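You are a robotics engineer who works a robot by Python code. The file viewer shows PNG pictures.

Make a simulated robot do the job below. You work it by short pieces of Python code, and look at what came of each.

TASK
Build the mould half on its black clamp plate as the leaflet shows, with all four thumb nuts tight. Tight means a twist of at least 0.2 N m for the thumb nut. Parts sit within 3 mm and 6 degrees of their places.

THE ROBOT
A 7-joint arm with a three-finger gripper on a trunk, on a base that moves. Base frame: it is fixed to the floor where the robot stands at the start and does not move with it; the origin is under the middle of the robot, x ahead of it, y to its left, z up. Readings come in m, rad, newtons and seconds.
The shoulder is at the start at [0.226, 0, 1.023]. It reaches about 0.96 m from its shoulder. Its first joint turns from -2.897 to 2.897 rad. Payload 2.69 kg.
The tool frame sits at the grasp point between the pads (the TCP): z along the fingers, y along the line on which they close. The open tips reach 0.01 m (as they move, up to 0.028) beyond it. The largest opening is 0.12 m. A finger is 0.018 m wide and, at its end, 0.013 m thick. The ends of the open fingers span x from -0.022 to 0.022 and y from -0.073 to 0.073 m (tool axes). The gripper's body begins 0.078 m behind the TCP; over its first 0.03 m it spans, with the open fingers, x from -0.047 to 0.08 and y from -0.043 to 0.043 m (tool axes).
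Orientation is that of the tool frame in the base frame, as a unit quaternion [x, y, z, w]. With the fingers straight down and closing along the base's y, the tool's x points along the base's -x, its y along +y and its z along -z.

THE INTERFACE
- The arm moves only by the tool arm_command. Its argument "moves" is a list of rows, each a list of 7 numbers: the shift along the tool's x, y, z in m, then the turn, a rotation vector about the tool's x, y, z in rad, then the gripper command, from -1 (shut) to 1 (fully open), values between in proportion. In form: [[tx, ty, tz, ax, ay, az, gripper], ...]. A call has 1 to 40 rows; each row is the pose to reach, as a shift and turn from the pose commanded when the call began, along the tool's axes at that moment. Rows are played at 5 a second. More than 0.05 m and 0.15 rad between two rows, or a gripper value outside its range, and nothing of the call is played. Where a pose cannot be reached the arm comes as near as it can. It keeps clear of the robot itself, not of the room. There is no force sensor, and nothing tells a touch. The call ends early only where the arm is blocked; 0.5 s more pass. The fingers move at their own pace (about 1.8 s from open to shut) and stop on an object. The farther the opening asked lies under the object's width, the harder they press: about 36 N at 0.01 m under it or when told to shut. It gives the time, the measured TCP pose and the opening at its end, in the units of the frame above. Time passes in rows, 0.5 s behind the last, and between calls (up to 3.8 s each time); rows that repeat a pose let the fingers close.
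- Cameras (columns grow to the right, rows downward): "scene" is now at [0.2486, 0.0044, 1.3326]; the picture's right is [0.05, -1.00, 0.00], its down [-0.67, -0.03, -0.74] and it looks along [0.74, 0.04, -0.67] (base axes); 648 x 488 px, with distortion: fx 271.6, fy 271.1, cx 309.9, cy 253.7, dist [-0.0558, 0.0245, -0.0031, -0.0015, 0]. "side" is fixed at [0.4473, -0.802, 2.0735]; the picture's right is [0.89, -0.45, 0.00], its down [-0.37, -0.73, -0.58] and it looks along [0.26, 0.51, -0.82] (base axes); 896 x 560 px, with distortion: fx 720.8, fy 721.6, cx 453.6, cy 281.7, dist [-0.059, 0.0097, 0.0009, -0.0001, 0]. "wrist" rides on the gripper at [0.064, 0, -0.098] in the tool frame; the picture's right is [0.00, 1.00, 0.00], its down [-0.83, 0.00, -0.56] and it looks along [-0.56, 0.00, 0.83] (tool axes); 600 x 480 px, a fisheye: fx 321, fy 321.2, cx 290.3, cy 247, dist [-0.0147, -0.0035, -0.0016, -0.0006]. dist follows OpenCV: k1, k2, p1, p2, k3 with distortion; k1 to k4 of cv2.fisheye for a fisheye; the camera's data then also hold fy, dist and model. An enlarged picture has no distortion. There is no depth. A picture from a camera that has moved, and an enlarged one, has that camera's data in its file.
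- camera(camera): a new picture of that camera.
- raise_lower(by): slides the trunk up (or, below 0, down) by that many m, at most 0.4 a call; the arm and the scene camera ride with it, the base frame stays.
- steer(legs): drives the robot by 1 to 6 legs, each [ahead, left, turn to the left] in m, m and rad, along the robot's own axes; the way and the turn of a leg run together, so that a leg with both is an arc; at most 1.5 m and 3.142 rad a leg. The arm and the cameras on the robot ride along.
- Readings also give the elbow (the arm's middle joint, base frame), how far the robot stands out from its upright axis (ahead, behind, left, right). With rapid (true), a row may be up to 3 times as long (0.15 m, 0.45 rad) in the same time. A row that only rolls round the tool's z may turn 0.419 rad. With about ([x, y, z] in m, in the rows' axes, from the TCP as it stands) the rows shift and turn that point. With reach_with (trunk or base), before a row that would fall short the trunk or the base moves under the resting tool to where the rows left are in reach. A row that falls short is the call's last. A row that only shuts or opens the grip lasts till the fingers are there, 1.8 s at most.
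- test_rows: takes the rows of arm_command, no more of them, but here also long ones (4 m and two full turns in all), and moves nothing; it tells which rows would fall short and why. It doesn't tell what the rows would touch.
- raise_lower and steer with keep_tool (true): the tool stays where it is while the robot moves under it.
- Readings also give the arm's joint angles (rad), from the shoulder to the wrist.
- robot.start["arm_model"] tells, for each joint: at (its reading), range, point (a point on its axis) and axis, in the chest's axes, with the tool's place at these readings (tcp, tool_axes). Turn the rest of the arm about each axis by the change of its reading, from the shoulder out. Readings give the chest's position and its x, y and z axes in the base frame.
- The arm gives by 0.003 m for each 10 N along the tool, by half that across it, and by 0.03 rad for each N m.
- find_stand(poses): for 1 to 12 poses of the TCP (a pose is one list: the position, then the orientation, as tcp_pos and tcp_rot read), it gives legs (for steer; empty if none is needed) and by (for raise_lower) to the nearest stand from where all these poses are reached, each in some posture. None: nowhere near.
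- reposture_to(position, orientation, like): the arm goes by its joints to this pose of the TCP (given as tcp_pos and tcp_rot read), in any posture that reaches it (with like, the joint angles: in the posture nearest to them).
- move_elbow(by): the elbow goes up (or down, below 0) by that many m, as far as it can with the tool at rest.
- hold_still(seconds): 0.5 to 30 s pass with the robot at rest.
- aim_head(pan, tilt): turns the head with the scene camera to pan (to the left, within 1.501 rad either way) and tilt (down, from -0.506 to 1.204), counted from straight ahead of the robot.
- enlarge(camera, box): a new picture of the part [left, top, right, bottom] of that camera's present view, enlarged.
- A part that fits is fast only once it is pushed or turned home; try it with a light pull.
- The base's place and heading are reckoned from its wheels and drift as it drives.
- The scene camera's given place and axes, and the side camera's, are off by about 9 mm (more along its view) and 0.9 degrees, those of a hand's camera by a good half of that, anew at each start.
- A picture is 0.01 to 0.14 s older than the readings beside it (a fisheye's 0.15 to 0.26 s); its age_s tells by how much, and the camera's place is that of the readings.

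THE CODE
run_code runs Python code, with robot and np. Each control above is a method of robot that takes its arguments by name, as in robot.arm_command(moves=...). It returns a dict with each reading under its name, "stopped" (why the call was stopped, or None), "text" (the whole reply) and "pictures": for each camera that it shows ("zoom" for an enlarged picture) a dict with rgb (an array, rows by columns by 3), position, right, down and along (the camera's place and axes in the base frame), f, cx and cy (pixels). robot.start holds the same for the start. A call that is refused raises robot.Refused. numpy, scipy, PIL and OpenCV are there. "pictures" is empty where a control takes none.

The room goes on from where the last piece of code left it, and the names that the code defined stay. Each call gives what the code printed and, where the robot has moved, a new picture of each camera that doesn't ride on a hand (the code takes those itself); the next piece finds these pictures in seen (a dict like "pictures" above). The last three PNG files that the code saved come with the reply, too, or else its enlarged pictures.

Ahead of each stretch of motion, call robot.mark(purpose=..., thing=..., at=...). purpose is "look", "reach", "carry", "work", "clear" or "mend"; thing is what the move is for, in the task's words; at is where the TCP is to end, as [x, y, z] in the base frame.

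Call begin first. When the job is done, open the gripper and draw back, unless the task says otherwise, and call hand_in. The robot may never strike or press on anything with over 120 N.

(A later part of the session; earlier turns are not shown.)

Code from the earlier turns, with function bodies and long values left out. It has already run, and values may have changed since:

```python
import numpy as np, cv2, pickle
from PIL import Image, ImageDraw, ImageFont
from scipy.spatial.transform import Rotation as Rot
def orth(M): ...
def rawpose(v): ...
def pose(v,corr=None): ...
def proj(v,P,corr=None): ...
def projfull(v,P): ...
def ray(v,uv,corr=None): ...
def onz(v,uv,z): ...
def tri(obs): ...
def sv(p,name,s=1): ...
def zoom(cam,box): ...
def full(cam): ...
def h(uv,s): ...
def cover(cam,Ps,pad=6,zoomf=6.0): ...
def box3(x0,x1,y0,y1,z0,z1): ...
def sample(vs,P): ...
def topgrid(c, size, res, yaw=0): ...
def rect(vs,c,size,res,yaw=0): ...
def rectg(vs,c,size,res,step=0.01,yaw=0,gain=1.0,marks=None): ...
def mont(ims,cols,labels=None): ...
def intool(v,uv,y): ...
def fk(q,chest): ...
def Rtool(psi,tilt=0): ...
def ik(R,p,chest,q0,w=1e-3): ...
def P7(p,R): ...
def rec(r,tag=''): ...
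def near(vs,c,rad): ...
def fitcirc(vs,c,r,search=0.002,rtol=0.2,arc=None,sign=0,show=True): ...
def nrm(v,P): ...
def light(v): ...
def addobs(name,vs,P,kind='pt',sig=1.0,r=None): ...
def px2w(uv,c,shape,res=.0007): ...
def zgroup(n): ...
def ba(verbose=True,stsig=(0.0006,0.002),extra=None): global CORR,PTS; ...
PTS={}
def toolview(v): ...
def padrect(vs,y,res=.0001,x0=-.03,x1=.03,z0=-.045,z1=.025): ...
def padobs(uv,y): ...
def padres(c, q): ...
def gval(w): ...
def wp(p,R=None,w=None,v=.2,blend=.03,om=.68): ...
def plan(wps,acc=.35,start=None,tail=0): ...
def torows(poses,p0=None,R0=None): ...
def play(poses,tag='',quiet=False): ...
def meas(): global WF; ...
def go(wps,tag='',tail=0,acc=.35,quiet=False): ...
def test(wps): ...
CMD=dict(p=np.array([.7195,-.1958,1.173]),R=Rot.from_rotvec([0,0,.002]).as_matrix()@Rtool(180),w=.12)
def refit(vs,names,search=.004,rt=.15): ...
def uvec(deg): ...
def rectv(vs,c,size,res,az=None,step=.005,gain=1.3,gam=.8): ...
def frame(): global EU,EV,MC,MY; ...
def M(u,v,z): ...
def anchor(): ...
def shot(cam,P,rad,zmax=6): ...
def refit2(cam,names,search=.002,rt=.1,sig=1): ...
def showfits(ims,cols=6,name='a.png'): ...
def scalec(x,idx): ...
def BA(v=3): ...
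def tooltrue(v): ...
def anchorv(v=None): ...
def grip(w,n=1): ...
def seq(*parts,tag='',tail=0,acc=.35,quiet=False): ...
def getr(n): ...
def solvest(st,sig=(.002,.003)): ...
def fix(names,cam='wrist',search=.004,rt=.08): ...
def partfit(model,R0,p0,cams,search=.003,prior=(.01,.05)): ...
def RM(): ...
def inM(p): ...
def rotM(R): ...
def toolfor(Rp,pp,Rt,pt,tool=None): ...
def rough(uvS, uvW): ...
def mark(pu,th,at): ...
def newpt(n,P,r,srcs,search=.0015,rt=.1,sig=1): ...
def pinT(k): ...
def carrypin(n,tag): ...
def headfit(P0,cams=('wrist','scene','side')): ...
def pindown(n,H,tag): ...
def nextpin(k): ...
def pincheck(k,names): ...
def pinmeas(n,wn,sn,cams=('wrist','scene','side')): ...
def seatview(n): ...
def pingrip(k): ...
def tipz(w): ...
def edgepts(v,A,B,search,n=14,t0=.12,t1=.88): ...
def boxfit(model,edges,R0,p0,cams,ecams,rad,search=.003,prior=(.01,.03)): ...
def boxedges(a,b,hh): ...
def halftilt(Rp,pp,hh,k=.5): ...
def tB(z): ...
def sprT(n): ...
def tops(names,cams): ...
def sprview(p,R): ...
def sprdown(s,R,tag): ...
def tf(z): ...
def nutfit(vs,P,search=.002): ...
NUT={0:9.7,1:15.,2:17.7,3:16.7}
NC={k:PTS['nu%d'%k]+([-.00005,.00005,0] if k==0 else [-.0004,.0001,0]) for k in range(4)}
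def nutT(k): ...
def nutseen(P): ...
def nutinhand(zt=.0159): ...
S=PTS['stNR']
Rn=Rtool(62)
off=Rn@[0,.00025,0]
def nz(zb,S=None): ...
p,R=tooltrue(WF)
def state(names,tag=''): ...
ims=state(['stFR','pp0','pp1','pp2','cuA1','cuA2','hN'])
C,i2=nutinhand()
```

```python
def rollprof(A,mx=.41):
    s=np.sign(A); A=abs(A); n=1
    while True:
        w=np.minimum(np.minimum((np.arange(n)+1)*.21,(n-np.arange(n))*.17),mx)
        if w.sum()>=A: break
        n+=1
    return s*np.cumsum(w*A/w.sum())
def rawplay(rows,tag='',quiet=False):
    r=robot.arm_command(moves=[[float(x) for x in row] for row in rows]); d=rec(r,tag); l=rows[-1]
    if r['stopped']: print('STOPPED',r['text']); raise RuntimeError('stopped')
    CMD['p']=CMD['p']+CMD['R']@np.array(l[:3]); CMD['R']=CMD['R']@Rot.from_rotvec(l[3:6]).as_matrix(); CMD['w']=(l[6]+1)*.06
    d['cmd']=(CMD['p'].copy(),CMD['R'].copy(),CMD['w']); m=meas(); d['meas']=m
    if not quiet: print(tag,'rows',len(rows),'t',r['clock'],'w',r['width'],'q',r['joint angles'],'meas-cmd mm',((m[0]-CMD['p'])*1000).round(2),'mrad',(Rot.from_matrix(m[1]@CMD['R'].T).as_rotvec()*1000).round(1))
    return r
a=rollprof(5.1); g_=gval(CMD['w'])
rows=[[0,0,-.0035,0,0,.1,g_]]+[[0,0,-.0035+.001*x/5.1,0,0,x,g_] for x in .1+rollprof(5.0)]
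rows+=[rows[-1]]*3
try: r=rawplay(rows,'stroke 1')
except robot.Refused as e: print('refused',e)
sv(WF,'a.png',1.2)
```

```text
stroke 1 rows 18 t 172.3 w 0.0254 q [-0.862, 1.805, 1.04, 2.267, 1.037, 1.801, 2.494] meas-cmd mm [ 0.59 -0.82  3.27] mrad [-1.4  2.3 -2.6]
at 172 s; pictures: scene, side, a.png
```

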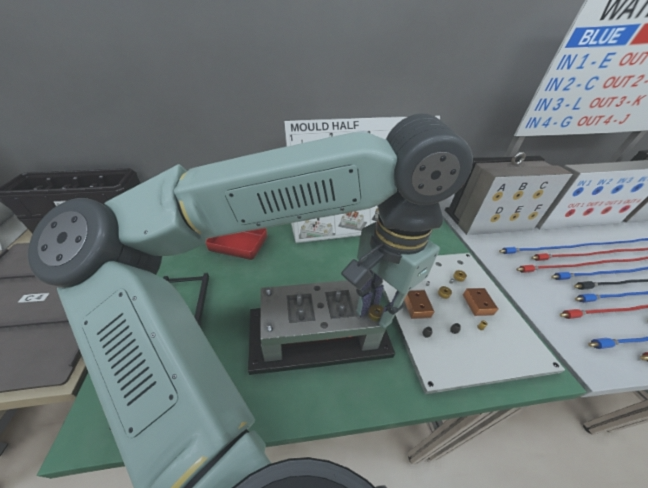

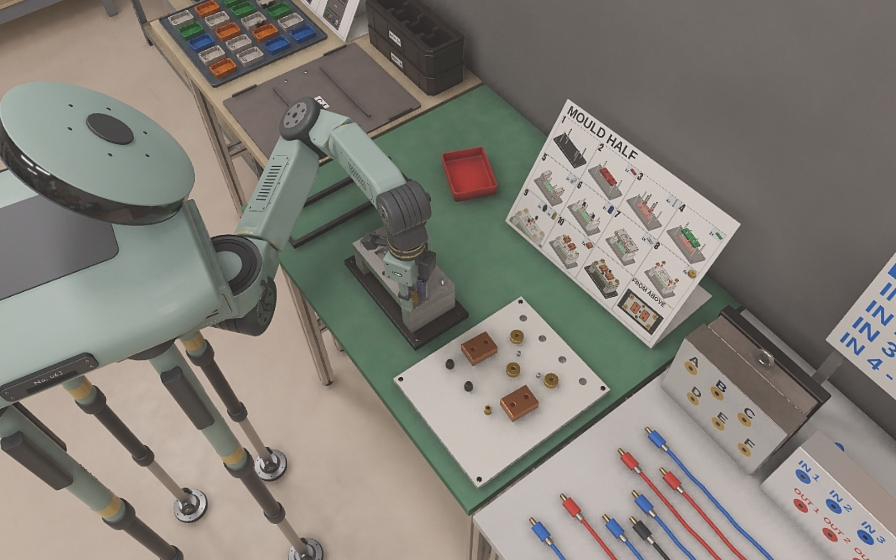

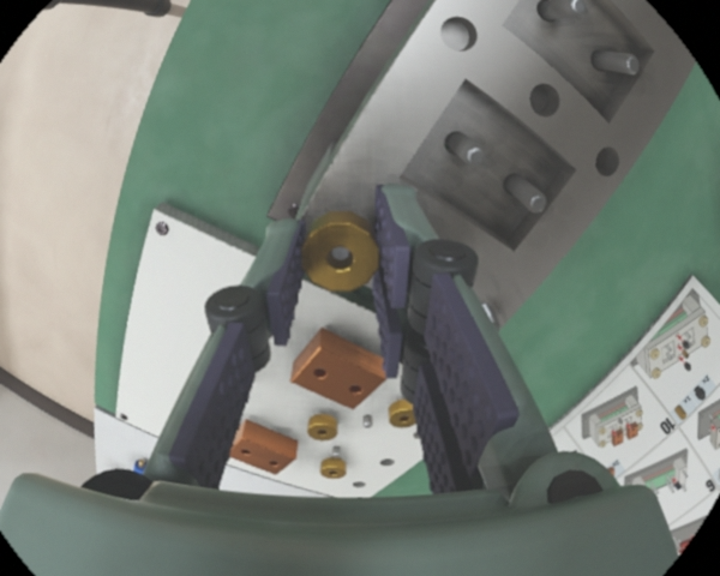

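```python
def visible(names,maxrow=395):
    """names whose places lie in the wrist picture clear of the fingers"""
    out=[]; w=CMD['w']; p,R=tooltrue(WF); t=pose(WF)[1]
    for n in names:
        uv=projfull(WF,PTS[n])[0]
        if not(25<uv[0]<575 and 14<uv[1]<maxrow and np.hypot(uv[0]-290,uv[1]-247)<300): continue
        Q=np.array([R.T@(t+(PTS[n]-t)*s-p) for s in np.linspace(0,1,300)]); m=.003+getr(n)*.6; ay=np.abs(Q[:,1])
        hit=(np.abs(Q[:,0])<np.where(Q[:,1]>0,.024,.011)+m)&(ay>w/2-m)&(ay<w/2+.021+m)&(Q[:,2]>-.09)&(Q[:,2]<.028+m)
        if not hit.any(): out.append(n)
    return out
FEAT=['hN','hM','hF','pp0','pp1','pp2','pp3','cuA1','cuA2','cuB1','cuB2','tsNL','tsFL','tsNR']
def nutstate(S,feat=None):
    names=visible(feat or FEAT)[:7]; ims=state(names)
    C,i2=nutinhand(); showfits(ims+i2,9,'b.png'); return C
C=nutstate(S); print(C[2])
```

```text
wrist station [-0.36  0.58 -1.24  0.71  0.61 -1.29] [('hN', 0.2), ('hM', 0.1), ('hF', 0.1), ('tsNL', 0.2)]
 tool z 0.9864 tool-cmd [ 0.1  -0.22  1.98] [-0.7  3.  -3.9]
nut in tool [-0.47  0.28 15.9 ] hole [-0.35  0.32 15.9 ] af 26.15 hole 8.73 turn -0.6
0.970480350655165
at 172 s; pictures: b.png
```

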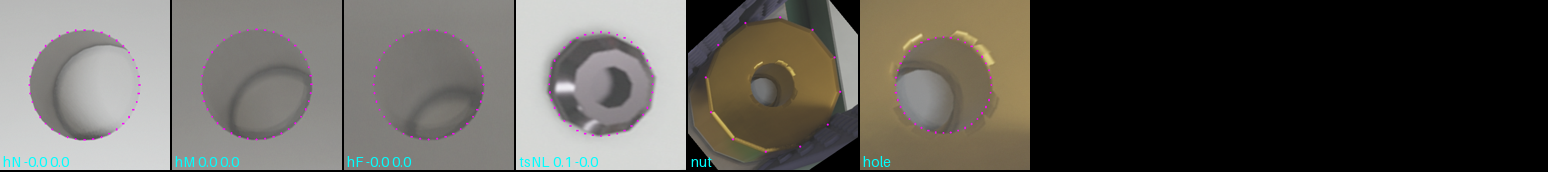

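```python
for back,fwd in ((300,315),(300,330),(330,330),(330,360)):
    a=np.radians([-back/3,-back*2/3,-back,-back+fwd/3,-back+fwd*2/3,-back+fwd])
    print(back,fwd,robot.test_rows(moves=[[0,0,0,0,0,float(x),0] for x in a])['text'])
```

```text
300 315 every row is in reach
300 330 every row is in reach
330 330 every row is in reach
330 360 every row is in reach
at 172 s; pictures: scene, side
```

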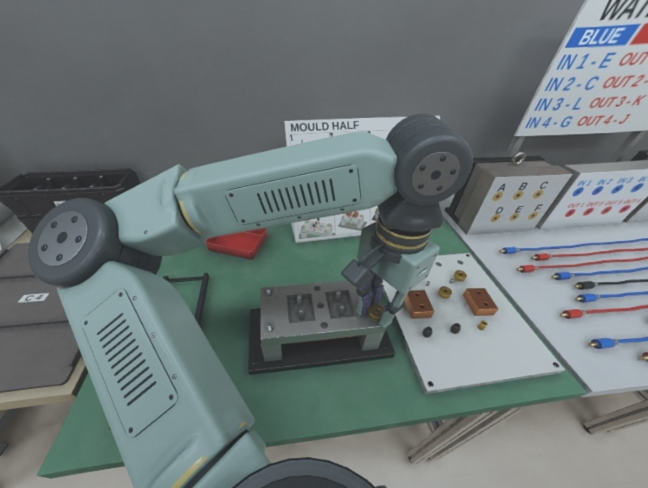

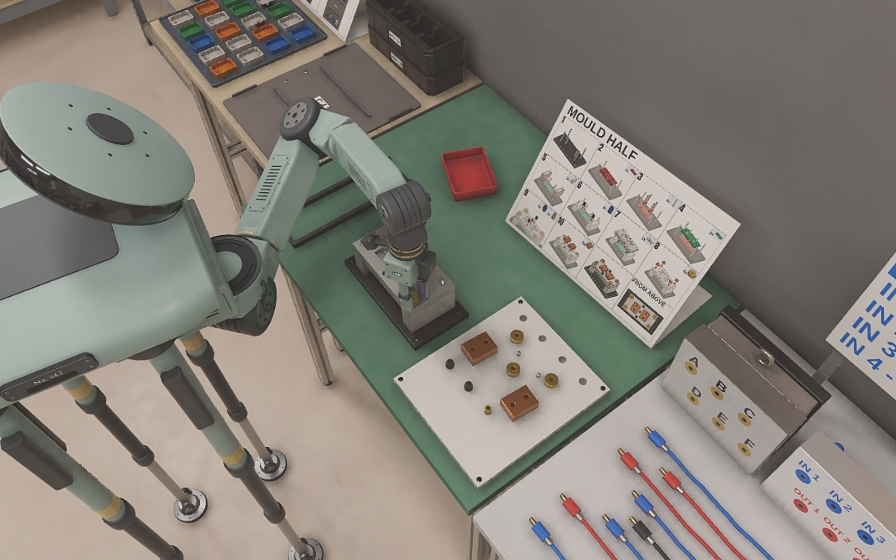

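```python
WO=.035; WL=.0205
def cycle(back,fwd,z0,tail=3,wg=WL,pitch=.00125,tag='stroke',mx=.41,xy=None):
    """open, roll back, grip at TCP height z0, roll forward following the thread"""
    d=CMD['R'].T@(np.array([*(CMD['p'][:2] if xy is None else xy),z0])-CMD['p']); b=np.radians(back); f=np.radians(fwd)
    rows=[[0,0,0,0,0,0,gval(WO)]]+[[*(d*x/b),0,0,-x,gval(WO)] for x in rollprof(b)]+[[*d,0,0,-b,gval(wg)]]
    rows+=[[d[0],d[1],d[2]+pitch*x/(2*np.pi),0,0,-b+x,gval(wg)] for x in rollprof(f,mx)]
    return rawplay(rows+[rows[-1]]*tail,tag)
def nutz(S,feat=None,show=True):
    """height of the nut's top from its bore, which lies on the stud's axis"""
    ims=state(visible(feat or FEAT)[:7]); p,R=tooltrue(WF); z=NZ[0]
    v=shot('wrist',[S[0],S[1],z],.018); t=pose(v)[1]
    for se in (.003,.001):
        C,rh,e,I=fitcirc(v,[S[0],S[1],z],.00437,se,.06); d=C-t; s=((S-t)[:2]@d[:2])/(d[:2]@d[:2]); Q=t+s*d; z=Q[2]
    C2,a,af,I2=nutfit(v,Q,.001); psi=np.degrees(np.arctan2(R[1,0],R[0,0]))
    print('nut top %.4f side miss %.2f hole %.2f turn vs hand %.1f'%(z,np.linalg.norm((Q-S)[:2])*1000,rh*2000,(a-psi+15)%30-15)); NZ[0]=z
    if show: showfits(ims+[(I,'hole'),(I2,'nut')],9,'b.png')
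    return z
NZ=[.9705]; nutz(S)
r=cycle(300,322,.9838); NZ[0]-=.0011; nutz(S)
```

```text
wrist station [-0.33  0.62 -1.27  0.45  0.72 -1.08] [('hN', 0.2), ('hM', 0.1), ('hF', 0.1), ('tsNL', 0.1)]
 tool z 0.9864 tool-cmd [ 0.13 -0.19  1.95] [-0.9  3.1 -3.7]
nut top 0.9710 side miss 0.18 hole 8.68 turn vs hand -0.5
stroke rows 35 t 180.7 w 0.0254 q [-0.841, 1.761, 1.035, 2.278, 1.061, 1.834, 2.85] meas-cmd mm [0.57 0.2  0.75] mrad [4.3 0.4 1.1]
wrist station [-0.58  0.05 -0.25 -1.2   0.63 -2.27] [('hM', 0.4), ('hF', 0.4), ('cuB2', 0.1), ('tsFL', 0.2)]
 tool z 0.9832 tool-cmd [-0.21  0.1   0.56] [ 3.1  1.  -1.1]
nut top 0.9703 side miss 0.05 hole 8.68 turn vs hand 1.0
at 181 s; pictures: scene, side, b.png
```

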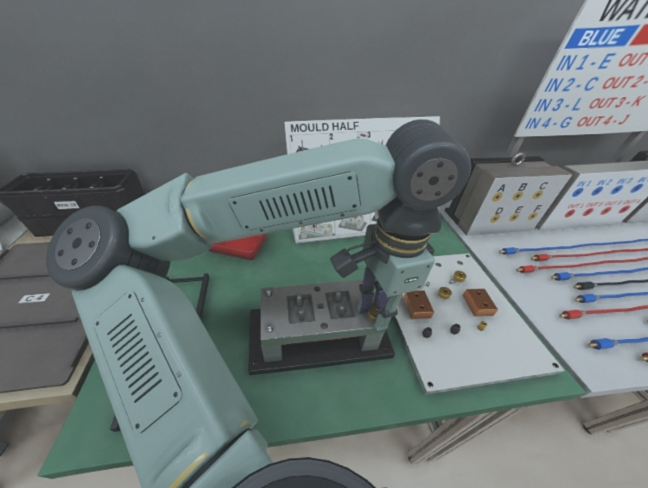

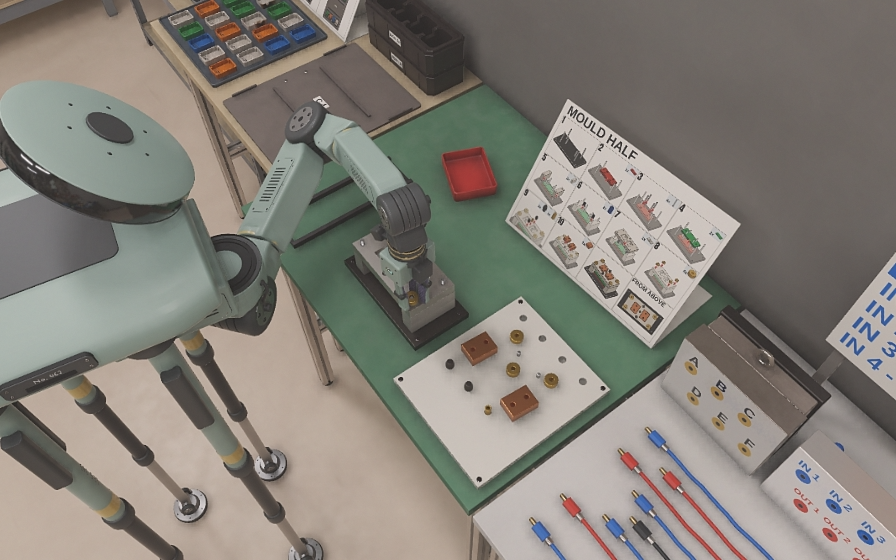

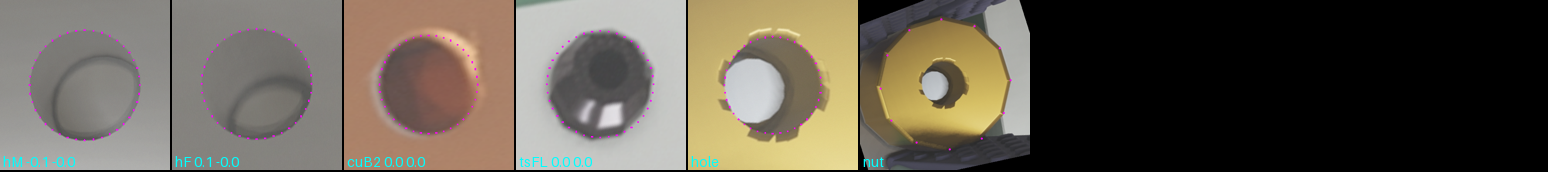

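```python
def nutz2(S,show=True):
    p,R=tooltrue(WF); z=NZ[0]; v=shot('wrist',[S[0],S[1],z],.012); t=pose(v)[1]; d=S-t; az=np.degrees(np.arctan2(d[1],d[0]))
    A,ra,e,I0=fitcirc(v,S,.003,.0025,.04,arc=(az-95,az+95))
    A,ra,e,I0=fitcirc(v,A,.003,.0004,.03,arc=(az-110,az+110))
    for se in (.002,.0006):
        C,rh,e,I=fitcirc(v,[A[0],A[1],z],.00437,se,.05); d=C-t; s=((A-t)[:2]@d[:2])/(d[:2]@d[:2]); Q=t+s*d; z=Q[2]
    v2=shot('wrist',Q,.018); C2,a,af,I2=nutfit(v2,Q,.001); psi=np.degrees(np.arctan2(R[1,0],R[0,0]))
    print('nut top %.4f (stud d %.2f, bore d %.2f, miss %.2f) turn vs hand %.1f'%(z,ra*2000,rh*2000,np.linalg.norm((Q-A)[:2])*1000,(a-psi+15)%30-15)); NZ[0]=z
    if show: sv(mont([I0.resize((300,300)),I.resize((300,300)),I2.resize((300,300))],3),'c.png')
    return z
nutz2(S)
```

```text
nut top 0.9698 (stud d 6.01, bore d 8.74, miss 0.01) turn vs hand 1.4
at 181 s; pictures: c.png
```

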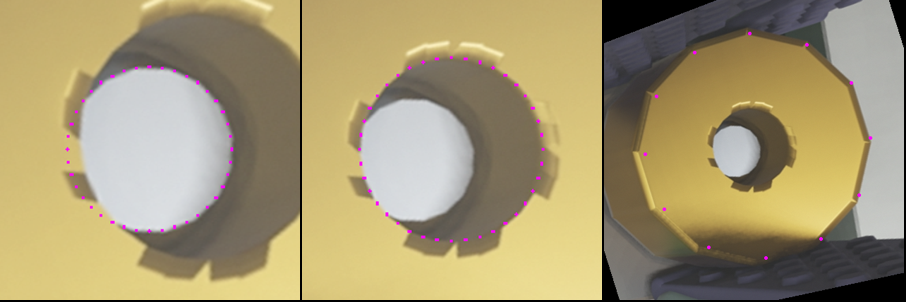

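```python
r=cycle(330,330,.9838,tail=0); r=cycle(330,330,.9838); NZ[0]-=.0023; nutz(S); nutz2(S)
```

```text
stroke rows 34 t 189.0 w 0.0254 q [-0.831, 1.745, 1.026, 2.276, 1.065, 1.852, 2.84] meas-cmd mm [1.32 0.22 0.23] mrad [0.5 4.7 0.7]
stroke rows 37 t 197.6 w 0.0254 q [-0.859, 1.778, 1.045, 2.281, 1.056, 1.805, 2.866] meas-cmd mm [ 0.19  0.92 -0.19] mrad [-3.5  2.5 -0. ]
wrist station [-0.1  -0.55  0.5  -0.79  0.46 -2.13] [('hM', 0.2), ('hF', 0.1), ('cuB2', 0.1), ('tsFL', 0.3)]
 tool z 0.9830 tool-cmd [-0.08  0.26  0.35] [-4.3  3.  -2.1]
nut top 0.9677 side miss 0.06 hole 8.70 turn vs hand 1.6
nut top 0.9675 (stud d 6.00, bore d 8.71, miss 0.00) turn vs hand 2.2
at 198 s; pictures: scene, side, b.png, c.png
```

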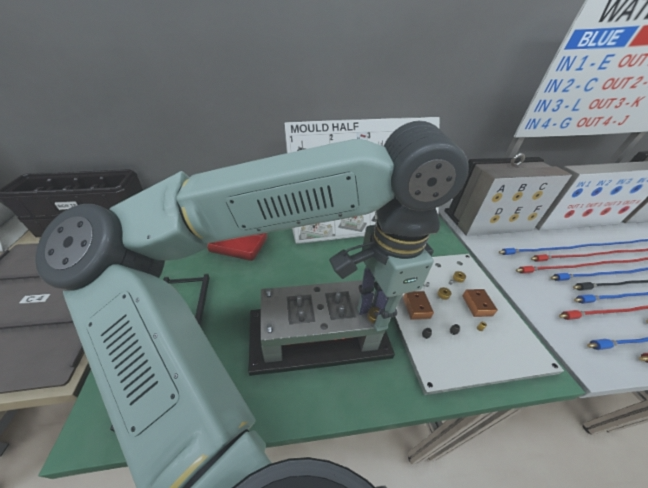

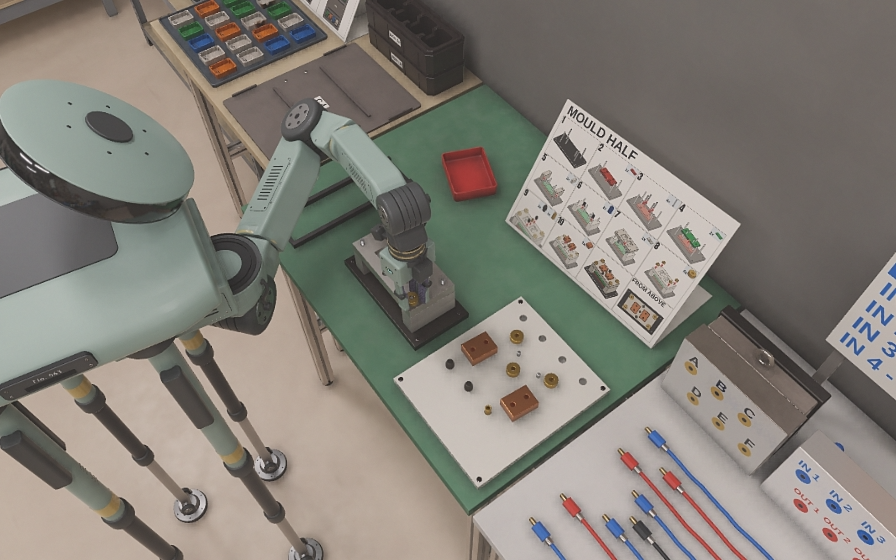

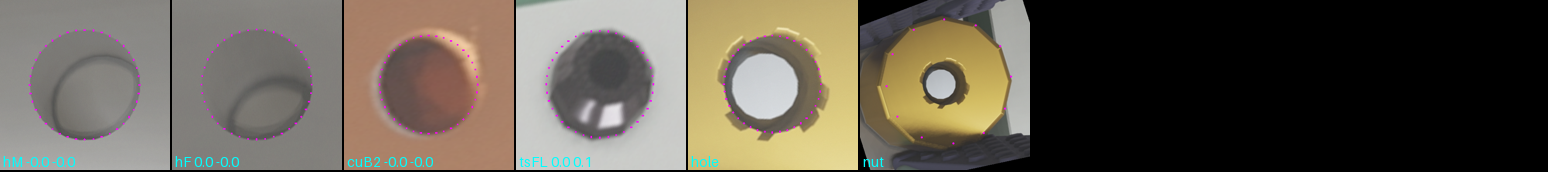

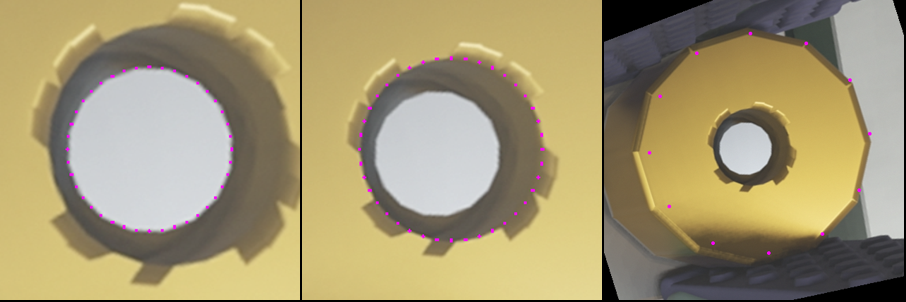

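```python
r=cycle(330,330,.9835,tail=0); r=cycle(330,330,.9835); NZ[0]-=.0023; state(visible(FEAT)[:7]); nutz2(S)
sv(mont([rectv(shot(c,S-[0,0,.008],.03),S-[0,0,.008],(.05,.06),.0001,step=.002) for c in('side','scene')]+[shot('wrist',S,.02)['rgb']],3),'a.png')
```

```text
stroke rows 34 t 206.0 w 0.0262 q [-0.846, 1.768, 1.038, 2.283, 1.063, 1.822, 2.847] meas-cmd mm [ 0.04 -0.85  0.56] mrad [-0.1 -5.1  4.9]
stroke rows 37 t 214.6 w 0.0262 q [-0.834, 1.751, 1.028, 2.278, 1.065, 1.845, 2.84] meas-cmd mm [-0.19 -0.55  0.07] mrad [0.9 1.3 4.9]
wrist station [ 0.07  0.71 -0.02 -0.08 -0.01 -2.52] [('hM', 0.4), ('hF', 0.3), ('cuB2', 0.1), ('tsFL', 0.2)]
 tool z 0.9824 tool-cmd [-0.26  0.11  0.05] [0.8 1.3 2.4]
nut top 0.9669 (stud d 6.01, bore d 8.72, miss 0.00) turn vs hand -7.4
at 215 s; pictures: scene, side, c.png, a.png
```

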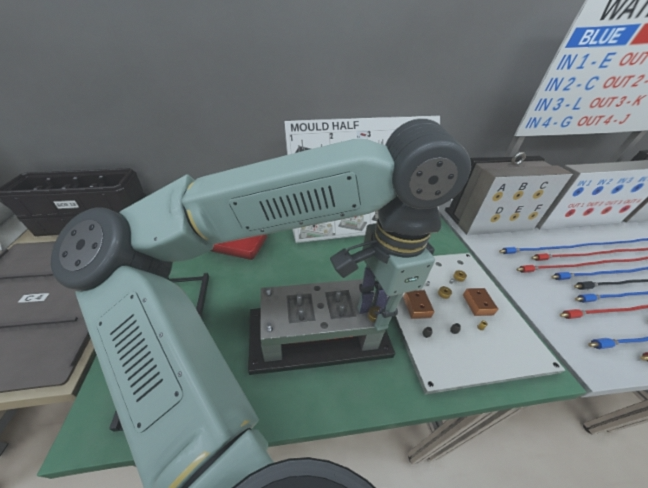

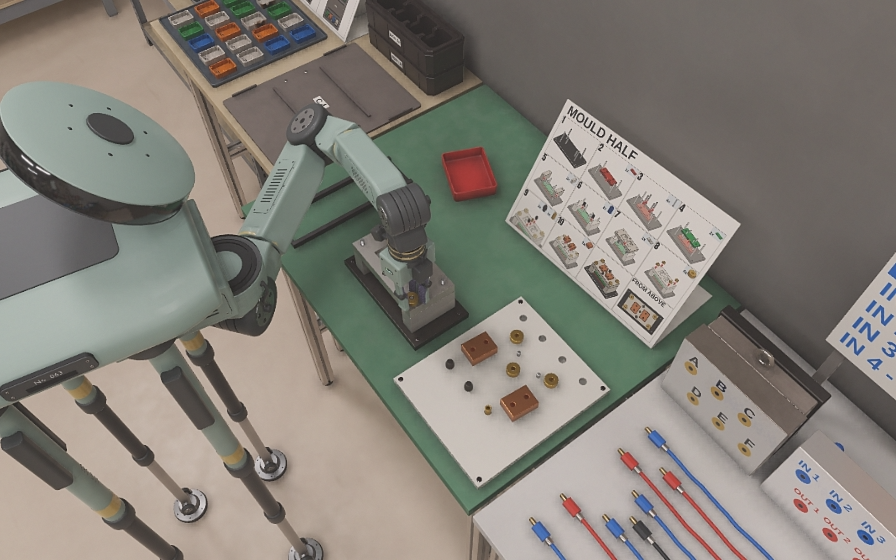

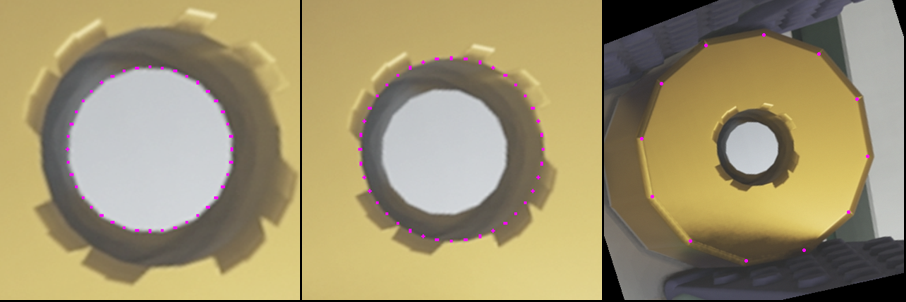

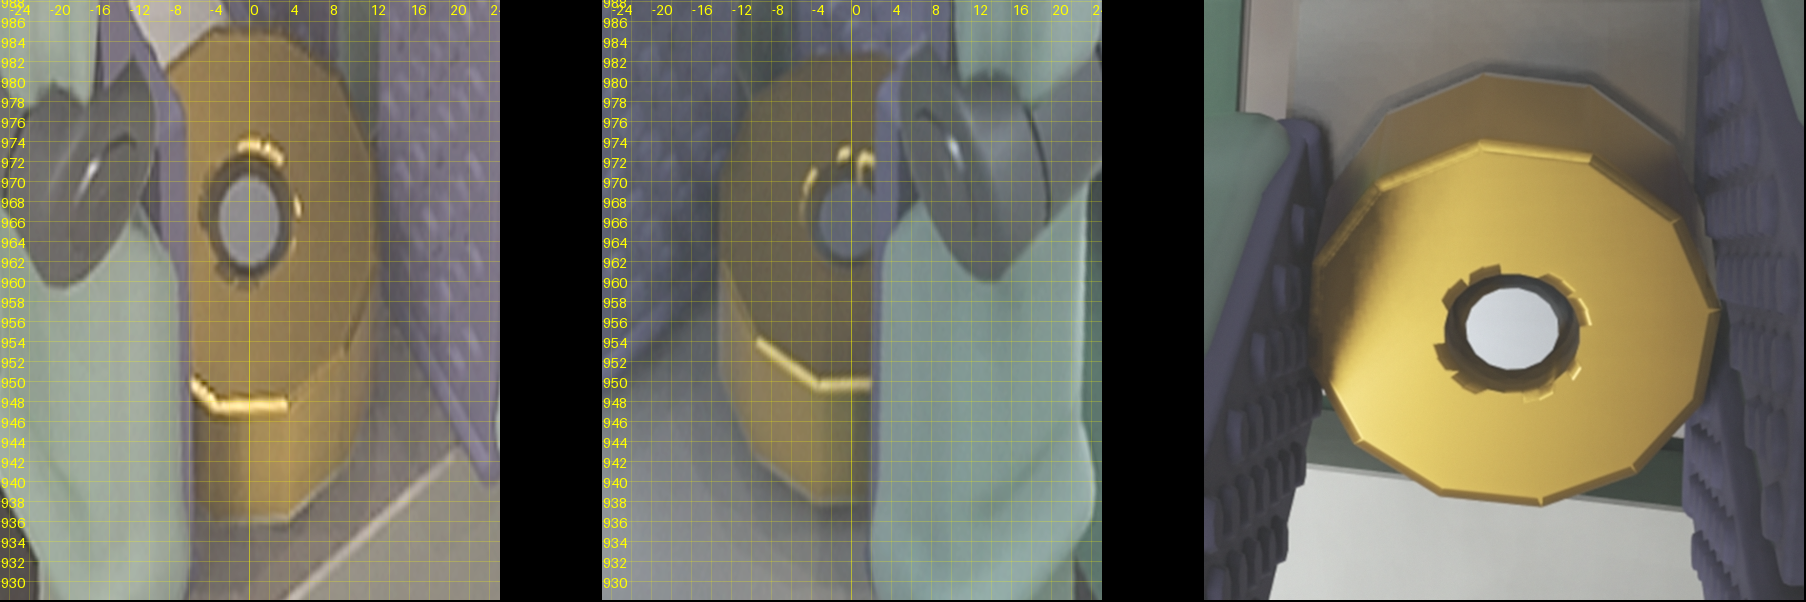

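```python
def firm(back,tw=8,wg=.017,z0=.9832,tag='firm'):
    d=CMD['R'].T@(np.array([*CMD['p'][:2],z0])-CMD['p']); b=np.radians(back)
    rows=[[0,0,0,0,0,0,gval(WO)]]+[[*(d*x/b),0,0,-x,gval(WO)] for x in rollprof(b)]
    rows+=[rows[-1]]+[[*d,0,0,-b,gval(wg)]]+[[*d,0,0,-b+np.radians(x),gval(wg)] for x in np.linspace(0,tw,4)[1:]]
    return rawplay(rows+[rows[-1]]*2,tag)
r=firm(52.6); NZ[0]=.9669; state(visible(FEAT)[:7]); nutz2(S)
```

```text
firm rows 12 t 218.2 w 0.0262 q [-0.925, 1.901, 1.089, 2.278, 1.0, 1.693, 2.15] meas-cmd mm [0.79 0.52 0.17] mrad [-1.2  4.7  8.6]
wrist station [-1.83 -0.29 -0.61 -1.54  0.04  4.97] [('hN', 0.2), ('hM', 0.0), ('hF', 0.4), ('tsNL', 0.3)]
 tool z 0.9828 tool-cmd [-0.89  0.34 -0.4 ] [-2.7  4.7 13.6]
nut top 0.9670 (stud d 5.98, bore d 8.73, miss 0.00) turn vs hand 7.0
at 218 s; pictures: scene, side, c.png
```

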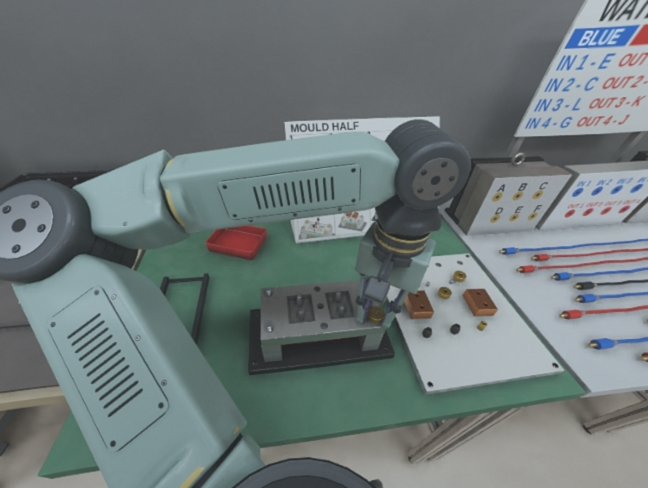

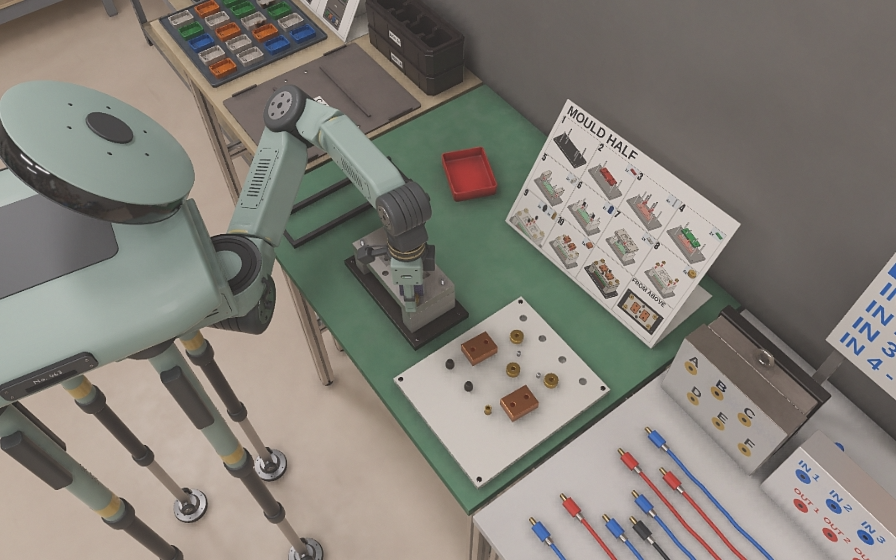

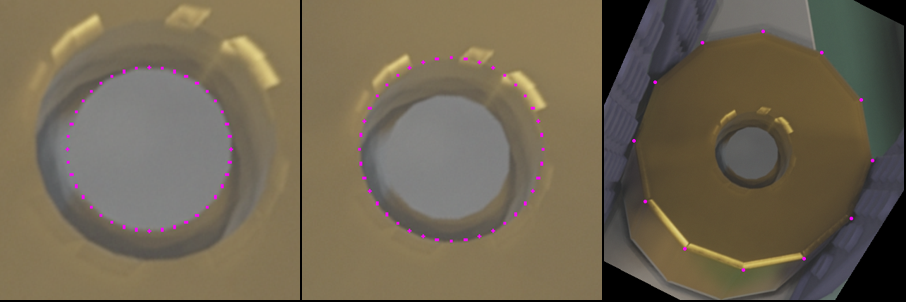

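```python
def torows(poses,p0=None,R0=None):
    p0=CMD['p'] if p0 is None else p0; R0=CMD['R'] if R0 is None else R0; out=[]; prev=np.zeros(3)
    for p,R,w in poses:
        v=Rot.from_matrix(R0.T@R).as_rotvec(); n=np.linalg.norm(v)
        if n>1e-6: v=min((v,v*(1-2*np.pi/n),v*(1+2*np.pi/n)),key=lambda a:np.linalg.norm(a-prev))
        prev=v; out.append([float(x) for x in np.r_[R0.T@(p-p0),v,gval(w)]])
    return out
def play(poses,tag='',quiet=False):
    for i in range(0,len(poses),40):
        ps=poses[i:i+40]; r=robot.arm_command(moves=torows(ps)); d=rec(r,tag)
        CMD.update(p=ps[-1][0].copy(),R=ps[-1][1].copy(),w=ps[-1][2]); d['cmd']=(CMD['p'].copy(),CMD['R'].copy(),CMD['w'])
        if r['stopped']: print('STOPPED',r['text']); raise RuntimeError('stopped')
    m=meas(); d['meas']=m
    if not quiet: print(tag,'rows',len(poses),'t',r['clock'],'w',r['width'],'q',r['joint angles'],'\n  meas-cmd mm',((m[0]-CMD['p'])*1000).round(2),'mrad',(Rot.from_matrix(m[1]@CMD['R'].T).as_rotvec()*1000).round(1))
    return r
def psi(R=None):
    R=CMD['R'] if R is None else R; return np.degrees(np.arctan2(R[1,0],R[0,0]))
def circ(c,r): return np.array([[c[0]+r*np.cos(a),c[1]+r*np.sin(a)] for a in np.linspace(0,2*np.pi,36)])
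def rectpts(c,az,a,b):
    u=uvec(az)[:2]; v=uvec(az+90)[:2]; t=np.linspace(-1,1,30)
    return np.array([c[:2]+s*a*u+k*b*v for s in(-1,1) for k in t]+[c[:2]+k*a*u+s*b*v for s in(-1,1) for k in t])
def cu(n):
    a,b=PTS['cu%s1'%n],PTS['cu%s2'%n]; d=a-b; return (a+b)/2,np.degrees(np.arctan2(d[1],d[0]))
OBST={'pegA':circ(P_pegA,.0045),'pegB':circ(P_pegB,.0045),'kA':circ(PTS['kA'],.0085),'kB':circ(PTS['kB'],.0085),'bu':circ(PTS['bu'],.006),'cuA':rectpts(*cu('A'),.0285,.0215),'cuB':rectpts(*cu('B'),.0285,.0215)}
for k in (1,2,3): OBST['n%d'%k]=circ(NC[k],.0135)
def clearance(c,ps,w,skip=(),obst=None):
    x=uvec(ps)[:2]; y=uvec(ps-90)[:2]; best=(9,'')
    for n,P in (obst or OBST).items():
        if n in skip: continue
        X=(P-c[:2])@x; Y=(P-c[:2])@y
        for hx,s in((.0225,1),(.0095,-1)):
            d=np.hypot(np.maximum(np.abs(X)-hx,0),np.maximum(np.abs(s*Y-(w/4+.0075+.006))-(w/4+.0075-.006),0)).min(); best=min(best,(round(d*1000,1),n))
    return best
for k in (1,2,3): print(k,[(int(a),*clearance(NC[k],a,.042,['n%d'%k])) for a in NUT[k]+np.arange(-180,180,30)])
print(psi(),cu('A'),cu('B'))
```

```text
1 [(-165, np.float64(6.6), 'pegA'), (-135, np.float64(7.0), 'cuA'), (-105, np.float64(6.5), 'cuA'), (-75, np.float64(0.0), 'pegA'), (-45, np.float64(0.0), 'pegA'), (-15, np.float64(0.0), 'pegA'), (15, np.float64(0.0), 'pegA'), (45, np.float64(4.0), 'pegA'), (75, 9, ''), (105, 9, ''), (135, np.float64(0.0), 'pegA'), (165, np.float64(0.0), 'pegA')]
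2 [(-162, np.float64(5.1), 'cuB'), (-132, np.float64(6.5), 'pegB'), (-102, np.float64(7.9), 'pegB'), (-72, np.float64(4.1), 'pegA'), (-42, np.float64(0.0), 'pegA'), (-12, np.float64(4.8), 'cuB'), (17, np.float64(0.7), 'pegB'), (47, np.float64(6.5), 'pegB'), (77, np.float64(2.2), 'pegB'), (107, np.float64(0.0), 'pegA'), (137, np.float64(0.0), 'pegA'), (167, np.float64(0.0), 'pegA')]
3 [(-163, np.float64(0.0), 'pegB'), (-133, np.float64(0.0), 'pegB'), (-103, np.float64(0.0), 'pegB'), (-73, np.float64(2.1), 'pegB'), (-43, np.float64(6.4), 'cuB'), (-13, np.float64(4.9), 'pegB'), (16, np.float64(0.0), 'pegB'), (46, np.float64(0.0), 'pegB'), (76, np.float64(5.4), 'pegB'), (106, 9, ''), (136, np.float64(1.3), 'pegB'), (166, np.float64(0.0), 'pegB')]
152.3915244832805 (array([ 0.796 , -0.2134,  0.895 ]), np.float64(4.845102126884439)) (array([ 0.8068, -0.3468,  0.895 ]), np.float64(4.155171606942387))
at 218 s; pictures: none, as the robot has not moved
```

```python
def clearance(c,ps,w,skip=(),obst=None):
    x=uvec(ps)[:2]; y=uvec(ps-90)[:2]; best=(99,'')
    for n,P in (obst or OBST).items():
        if n in skip: continue
        X=(P-c[:2])@x; Y=(P-c[:2])@y
        for hx,s in((.0225,1),(.0095,-1)):
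            d=np.hypot(np.maximum(np.abs(X)-hx,0),np.maximum(np.abs(s*Y-(w/4+.0075+.006))-(w/4+.0075-.006),0)).min(); best=min(best,(round(float(d)*1000,1),n))
    return best
def nutT(k): return np.array([*NC[k][:2],.877+tipz(.026)])
def tonut(k,ps,label='thumb nut'):
    """let go at the stud and travel to nut k; ps = end azimuth, counted on from the present one"""
    p=CMD['p'].copy(); p0=psi(); dp=(ps-p0)%360; mark('clear','thumb nut',p+[0,0,.04]); seq(('g',.042,1),quiet=True)
    g=nutT(k); mark('reach',label,g); a=p+[0,0,.05]; b=g+[0,0,.075]; b[:2]+=.012*(p-g)[:2]/np.linalg.norm((p-g)[:2]); m=(a+b)/2; m[2]=a[2]
    W=[wp(p+[0,0,.02],v=.1,blend=.003),wp(a,blend=.025),wp(m,Rtool(p0+dp*.5),om=1.7,blend=.05),wp(b,Rtool(p0+dp),om=1.7,blend=.035),wp(g+[0,0,.025],blend=.005),wp(g,v=.08)]
    try: return go(W,'at nut%d'%k,tail=3)
    except robot.Refused as e:
        print('refused',e)
        for w_ in W: w_['om']=.68
        return go(W,'at nut%d'%k,tail=3)
CMD['R']=Rot.from_rotvec([0,0,-.002]).as_matrix()@CMD['R']
r=tonut(1,-105); sv(WF,'a.png',1.2); sv(shot('scene',M(0,-.05,.95),.06),'c.png',1.2)
```

```text
refused row 4 steps farther than a row can; nothing moved
at nut1 rows 24 t 223.9 w 0.0419 q [-0.445, 1.894, 1.541, 1.745, 1.25, 1.543, 0.534] 
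  meas-cmd mm [-0.62  0.09  1.2 ] mrad [-1.  -1.   4.3]
at 224 s; pictures: scene, side, a.png, c.png
```

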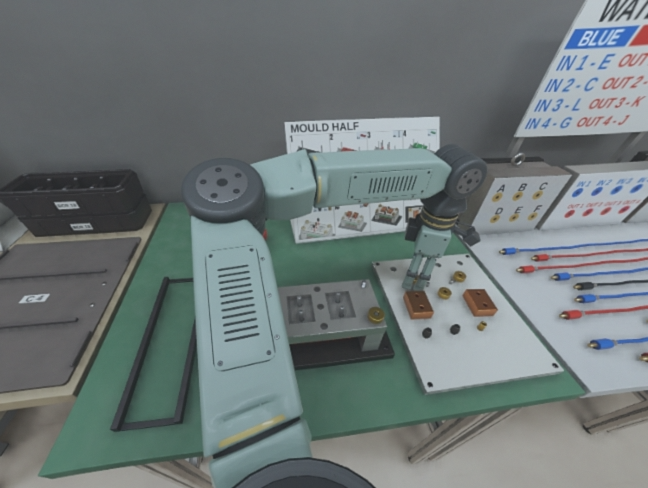

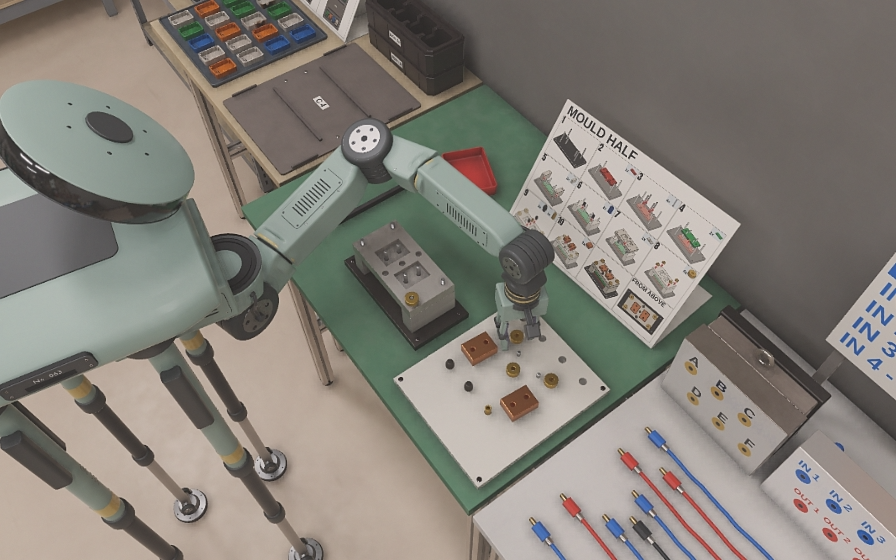

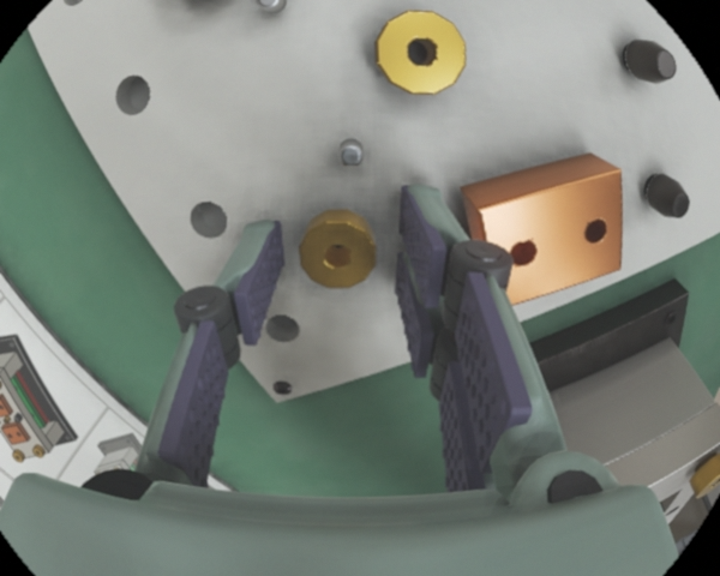

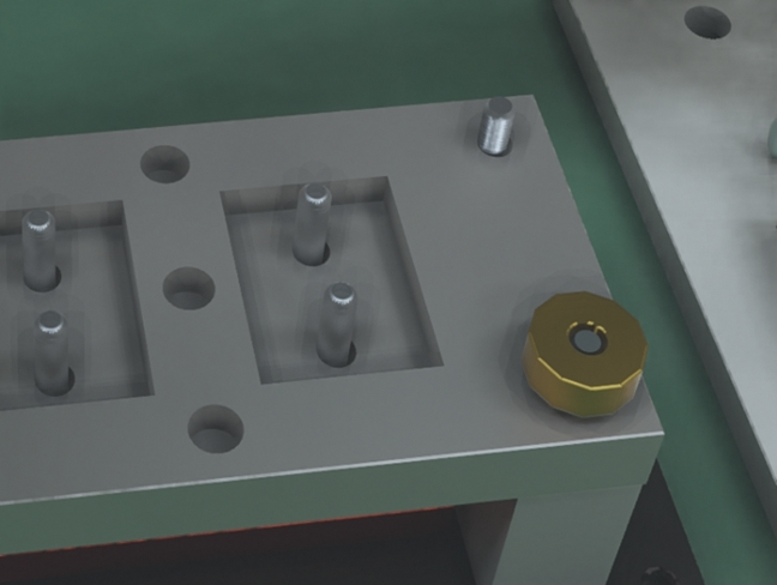

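```python
import inspect
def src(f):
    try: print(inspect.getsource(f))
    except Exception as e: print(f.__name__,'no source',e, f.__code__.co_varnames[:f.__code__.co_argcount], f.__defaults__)
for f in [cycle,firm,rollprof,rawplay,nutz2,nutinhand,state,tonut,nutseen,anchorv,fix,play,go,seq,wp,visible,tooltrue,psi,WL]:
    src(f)
print(CMD)
```

```text
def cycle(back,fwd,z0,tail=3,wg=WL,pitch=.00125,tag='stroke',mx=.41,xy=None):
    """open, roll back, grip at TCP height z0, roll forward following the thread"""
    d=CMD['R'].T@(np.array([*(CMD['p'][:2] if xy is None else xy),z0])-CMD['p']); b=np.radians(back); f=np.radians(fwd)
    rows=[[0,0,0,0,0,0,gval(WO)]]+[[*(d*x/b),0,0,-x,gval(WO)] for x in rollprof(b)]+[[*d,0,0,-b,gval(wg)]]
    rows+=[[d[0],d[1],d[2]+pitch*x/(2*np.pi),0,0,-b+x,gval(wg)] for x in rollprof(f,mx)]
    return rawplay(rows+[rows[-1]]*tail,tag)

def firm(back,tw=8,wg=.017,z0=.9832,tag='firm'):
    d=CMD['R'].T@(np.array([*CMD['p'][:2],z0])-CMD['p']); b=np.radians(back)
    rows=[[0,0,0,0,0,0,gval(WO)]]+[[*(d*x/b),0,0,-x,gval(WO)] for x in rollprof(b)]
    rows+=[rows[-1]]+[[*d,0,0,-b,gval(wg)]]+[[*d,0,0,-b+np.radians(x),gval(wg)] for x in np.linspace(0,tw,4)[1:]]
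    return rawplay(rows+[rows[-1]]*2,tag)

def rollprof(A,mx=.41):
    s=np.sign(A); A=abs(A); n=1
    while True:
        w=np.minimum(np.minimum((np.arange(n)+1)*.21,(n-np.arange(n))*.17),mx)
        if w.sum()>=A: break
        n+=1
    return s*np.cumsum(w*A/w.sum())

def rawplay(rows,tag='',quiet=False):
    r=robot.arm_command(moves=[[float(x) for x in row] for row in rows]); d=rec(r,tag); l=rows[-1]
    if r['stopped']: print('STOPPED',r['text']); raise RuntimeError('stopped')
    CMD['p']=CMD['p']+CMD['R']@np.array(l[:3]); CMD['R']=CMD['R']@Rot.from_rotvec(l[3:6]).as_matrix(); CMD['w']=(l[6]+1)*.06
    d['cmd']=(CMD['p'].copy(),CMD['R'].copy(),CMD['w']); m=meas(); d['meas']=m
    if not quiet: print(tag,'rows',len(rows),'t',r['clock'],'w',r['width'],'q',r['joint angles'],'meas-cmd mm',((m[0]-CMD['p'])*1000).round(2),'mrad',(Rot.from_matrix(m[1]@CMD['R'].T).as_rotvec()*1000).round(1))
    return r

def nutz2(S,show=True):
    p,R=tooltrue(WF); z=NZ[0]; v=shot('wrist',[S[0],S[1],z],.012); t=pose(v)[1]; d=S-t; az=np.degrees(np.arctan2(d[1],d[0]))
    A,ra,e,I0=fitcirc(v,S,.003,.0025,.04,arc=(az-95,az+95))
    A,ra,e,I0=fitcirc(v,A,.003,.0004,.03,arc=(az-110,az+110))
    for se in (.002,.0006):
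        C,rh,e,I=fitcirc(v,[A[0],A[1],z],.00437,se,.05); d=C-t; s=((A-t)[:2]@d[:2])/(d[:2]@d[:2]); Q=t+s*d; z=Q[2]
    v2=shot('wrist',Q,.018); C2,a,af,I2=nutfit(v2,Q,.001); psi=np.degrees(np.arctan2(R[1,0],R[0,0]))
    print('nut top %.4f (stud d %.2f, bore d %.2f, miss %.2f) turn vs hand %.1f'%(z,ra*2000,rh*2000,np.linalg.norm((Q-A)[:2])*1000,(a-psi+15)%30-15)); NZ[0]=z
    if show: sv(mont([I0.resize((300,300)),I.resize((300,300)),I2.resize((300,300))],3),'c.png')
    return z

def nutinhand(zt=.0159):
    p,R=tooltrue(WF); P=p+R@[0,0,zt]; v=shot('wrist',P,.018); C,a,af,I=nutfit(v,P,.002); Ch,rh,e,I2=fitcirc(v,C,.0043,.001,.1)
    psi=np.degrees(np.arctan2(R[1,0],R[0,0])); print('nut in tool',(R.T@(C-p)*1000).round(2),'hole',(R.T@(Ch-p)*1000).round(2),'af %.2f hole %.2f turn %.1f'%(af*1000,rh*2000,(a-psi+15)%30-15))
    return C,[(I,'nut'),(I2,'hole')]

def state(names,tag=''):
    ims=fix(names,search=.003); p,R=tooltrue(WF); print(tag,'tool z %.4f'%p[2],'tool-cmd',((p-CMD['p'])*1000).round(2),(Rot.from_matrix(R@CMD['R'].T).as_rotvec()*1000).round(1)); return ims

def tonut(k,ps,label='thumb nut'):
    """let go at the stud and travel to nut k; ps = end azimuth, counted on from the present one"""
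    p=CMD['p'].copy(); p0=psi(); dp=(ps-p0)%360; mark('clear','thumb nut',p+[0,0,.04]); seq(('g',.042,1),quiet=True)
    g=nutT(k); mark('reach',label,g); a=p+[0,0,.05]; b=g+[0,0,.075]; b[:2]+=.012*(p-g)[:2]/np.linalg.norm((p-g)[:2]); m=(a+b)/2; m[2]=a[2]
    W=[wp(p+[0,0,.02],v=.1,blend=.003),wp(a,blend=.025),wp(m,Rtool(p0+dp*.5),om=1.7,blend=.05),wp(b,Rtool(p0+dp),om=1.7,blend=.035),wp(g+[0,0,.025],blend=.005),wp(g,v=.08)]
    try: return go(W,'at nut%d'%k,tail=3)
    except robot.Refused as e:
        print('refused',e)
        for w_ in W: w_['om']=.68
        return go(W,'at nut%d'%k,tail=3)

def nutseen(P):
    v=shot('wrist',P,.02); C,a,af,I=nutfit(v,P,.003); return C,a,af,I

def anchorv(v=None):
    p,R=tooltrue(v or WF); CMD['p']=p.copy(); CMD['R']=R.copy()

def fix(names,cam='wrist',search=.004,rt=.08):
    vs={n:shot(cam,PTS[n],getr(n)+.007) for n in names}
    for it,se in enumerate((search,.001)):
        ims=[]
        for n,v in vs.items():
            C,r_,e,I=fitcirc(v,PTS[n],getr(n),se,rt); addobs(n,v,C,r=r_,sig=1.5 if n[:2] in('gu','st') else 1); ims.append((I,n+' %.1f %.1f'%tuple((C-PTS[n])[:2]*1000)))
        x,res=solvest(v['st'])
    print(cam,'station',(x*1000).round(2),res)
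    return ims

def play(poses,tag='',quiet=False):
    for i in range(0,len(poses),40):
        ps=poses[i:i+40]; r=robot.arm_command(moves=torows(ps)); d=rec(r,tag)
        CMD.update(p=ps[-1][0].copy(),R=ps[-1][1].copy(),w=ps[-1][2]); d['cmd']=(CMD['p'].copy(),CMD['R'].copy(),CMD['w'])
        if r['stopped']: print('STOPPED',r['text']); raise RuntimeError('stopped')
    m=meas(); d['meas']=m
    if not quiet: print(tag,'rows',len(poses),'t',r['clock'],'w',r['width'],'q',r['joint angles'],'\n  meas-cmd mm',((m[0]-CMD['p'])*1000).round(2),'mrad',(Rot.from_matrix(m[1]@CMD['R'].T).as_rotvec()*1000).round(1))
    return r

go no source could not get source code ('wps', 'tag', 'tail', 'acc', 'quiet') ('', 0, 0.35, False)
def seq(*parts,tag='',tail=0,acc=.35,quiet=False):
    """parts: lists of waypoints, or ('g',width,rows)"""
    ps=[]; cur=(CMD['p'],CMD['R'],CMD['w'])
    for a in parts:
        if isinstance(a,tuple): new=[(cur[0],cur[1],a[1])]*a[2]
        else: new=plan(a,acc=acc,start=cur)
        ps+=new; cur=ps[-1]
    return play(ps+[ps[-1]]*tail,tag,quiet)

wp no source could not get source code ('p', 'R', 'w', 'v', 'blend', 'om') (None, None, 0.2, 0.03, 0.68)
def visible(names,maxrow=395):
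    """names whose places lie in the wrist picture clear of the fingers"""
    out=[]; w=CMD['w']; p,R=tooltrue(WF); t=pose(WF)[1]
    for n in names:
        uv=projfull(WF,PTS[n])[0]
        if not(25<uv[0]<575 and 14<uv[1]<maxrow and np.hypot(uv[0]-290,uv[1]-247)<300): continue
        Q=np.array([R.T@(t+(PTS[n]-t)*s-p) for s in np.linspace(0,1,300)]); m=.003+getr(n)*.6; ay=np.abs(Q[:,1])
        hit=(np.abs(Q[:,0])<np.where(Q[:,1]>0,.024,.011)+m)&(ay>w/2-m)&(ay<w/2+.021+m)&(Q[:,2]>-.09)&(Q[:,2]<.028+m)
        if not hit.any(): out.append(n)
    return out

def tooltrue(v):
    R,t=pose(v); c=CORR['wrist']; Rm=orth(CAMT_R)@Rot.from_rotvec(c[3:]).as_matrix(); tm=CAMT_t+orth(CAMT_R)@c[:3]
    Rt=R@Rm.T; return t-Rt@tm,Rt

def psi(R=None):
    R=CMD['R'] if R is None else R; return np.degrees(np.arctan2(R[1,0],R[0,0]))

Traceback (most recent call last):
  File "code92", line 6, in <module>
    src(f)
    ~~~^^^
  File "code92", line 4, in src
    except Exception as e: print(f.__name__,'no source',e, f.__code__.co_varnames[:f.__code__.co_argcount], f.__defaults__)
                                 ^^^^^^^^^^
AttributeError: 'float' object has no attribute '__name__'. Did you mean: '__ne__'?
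at 224 s; pictures: none, as the robot has not moved
```

```python
print(CMD, WL, WO)
names=visible(FEAT+['nu2','nu3']); print(names)
sv(Image.fromarray(WF['rgb']),'a.png') if 'rgb' in WF else print(WF.keys())
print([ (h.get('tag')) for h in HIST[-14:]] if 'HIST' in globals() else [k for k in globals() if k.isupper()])
```

```text
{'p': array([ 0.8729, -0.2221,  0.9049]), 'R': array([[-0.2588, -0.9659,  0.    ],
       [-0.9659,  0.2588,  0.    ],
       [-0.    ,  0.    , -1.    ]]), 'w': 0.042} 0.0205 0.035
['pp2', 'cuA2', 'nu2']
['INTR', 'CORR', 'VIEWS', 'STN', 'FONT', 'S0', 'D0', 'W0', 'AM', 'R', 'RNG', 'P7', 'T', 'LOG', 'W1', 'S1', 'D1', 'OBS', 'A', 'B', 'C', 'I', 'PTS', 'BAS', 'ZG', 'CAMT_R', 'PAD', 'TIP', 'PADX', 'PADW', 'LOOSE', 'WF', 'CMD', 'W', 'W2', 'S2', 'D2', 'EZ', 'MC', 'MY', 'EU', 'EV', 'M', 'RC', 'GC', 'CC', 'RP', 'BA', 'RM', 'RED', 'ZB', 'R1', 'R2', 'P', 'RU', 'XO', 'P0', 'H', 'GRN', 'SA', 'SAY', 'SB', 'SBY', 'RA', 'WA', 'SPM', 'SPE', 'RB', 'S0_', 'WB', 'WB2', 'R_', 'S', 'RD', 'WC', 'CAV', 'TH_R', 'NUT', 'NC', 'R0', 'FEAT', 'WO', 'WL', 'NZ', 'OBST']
at 224 s; pictures: a.png
```

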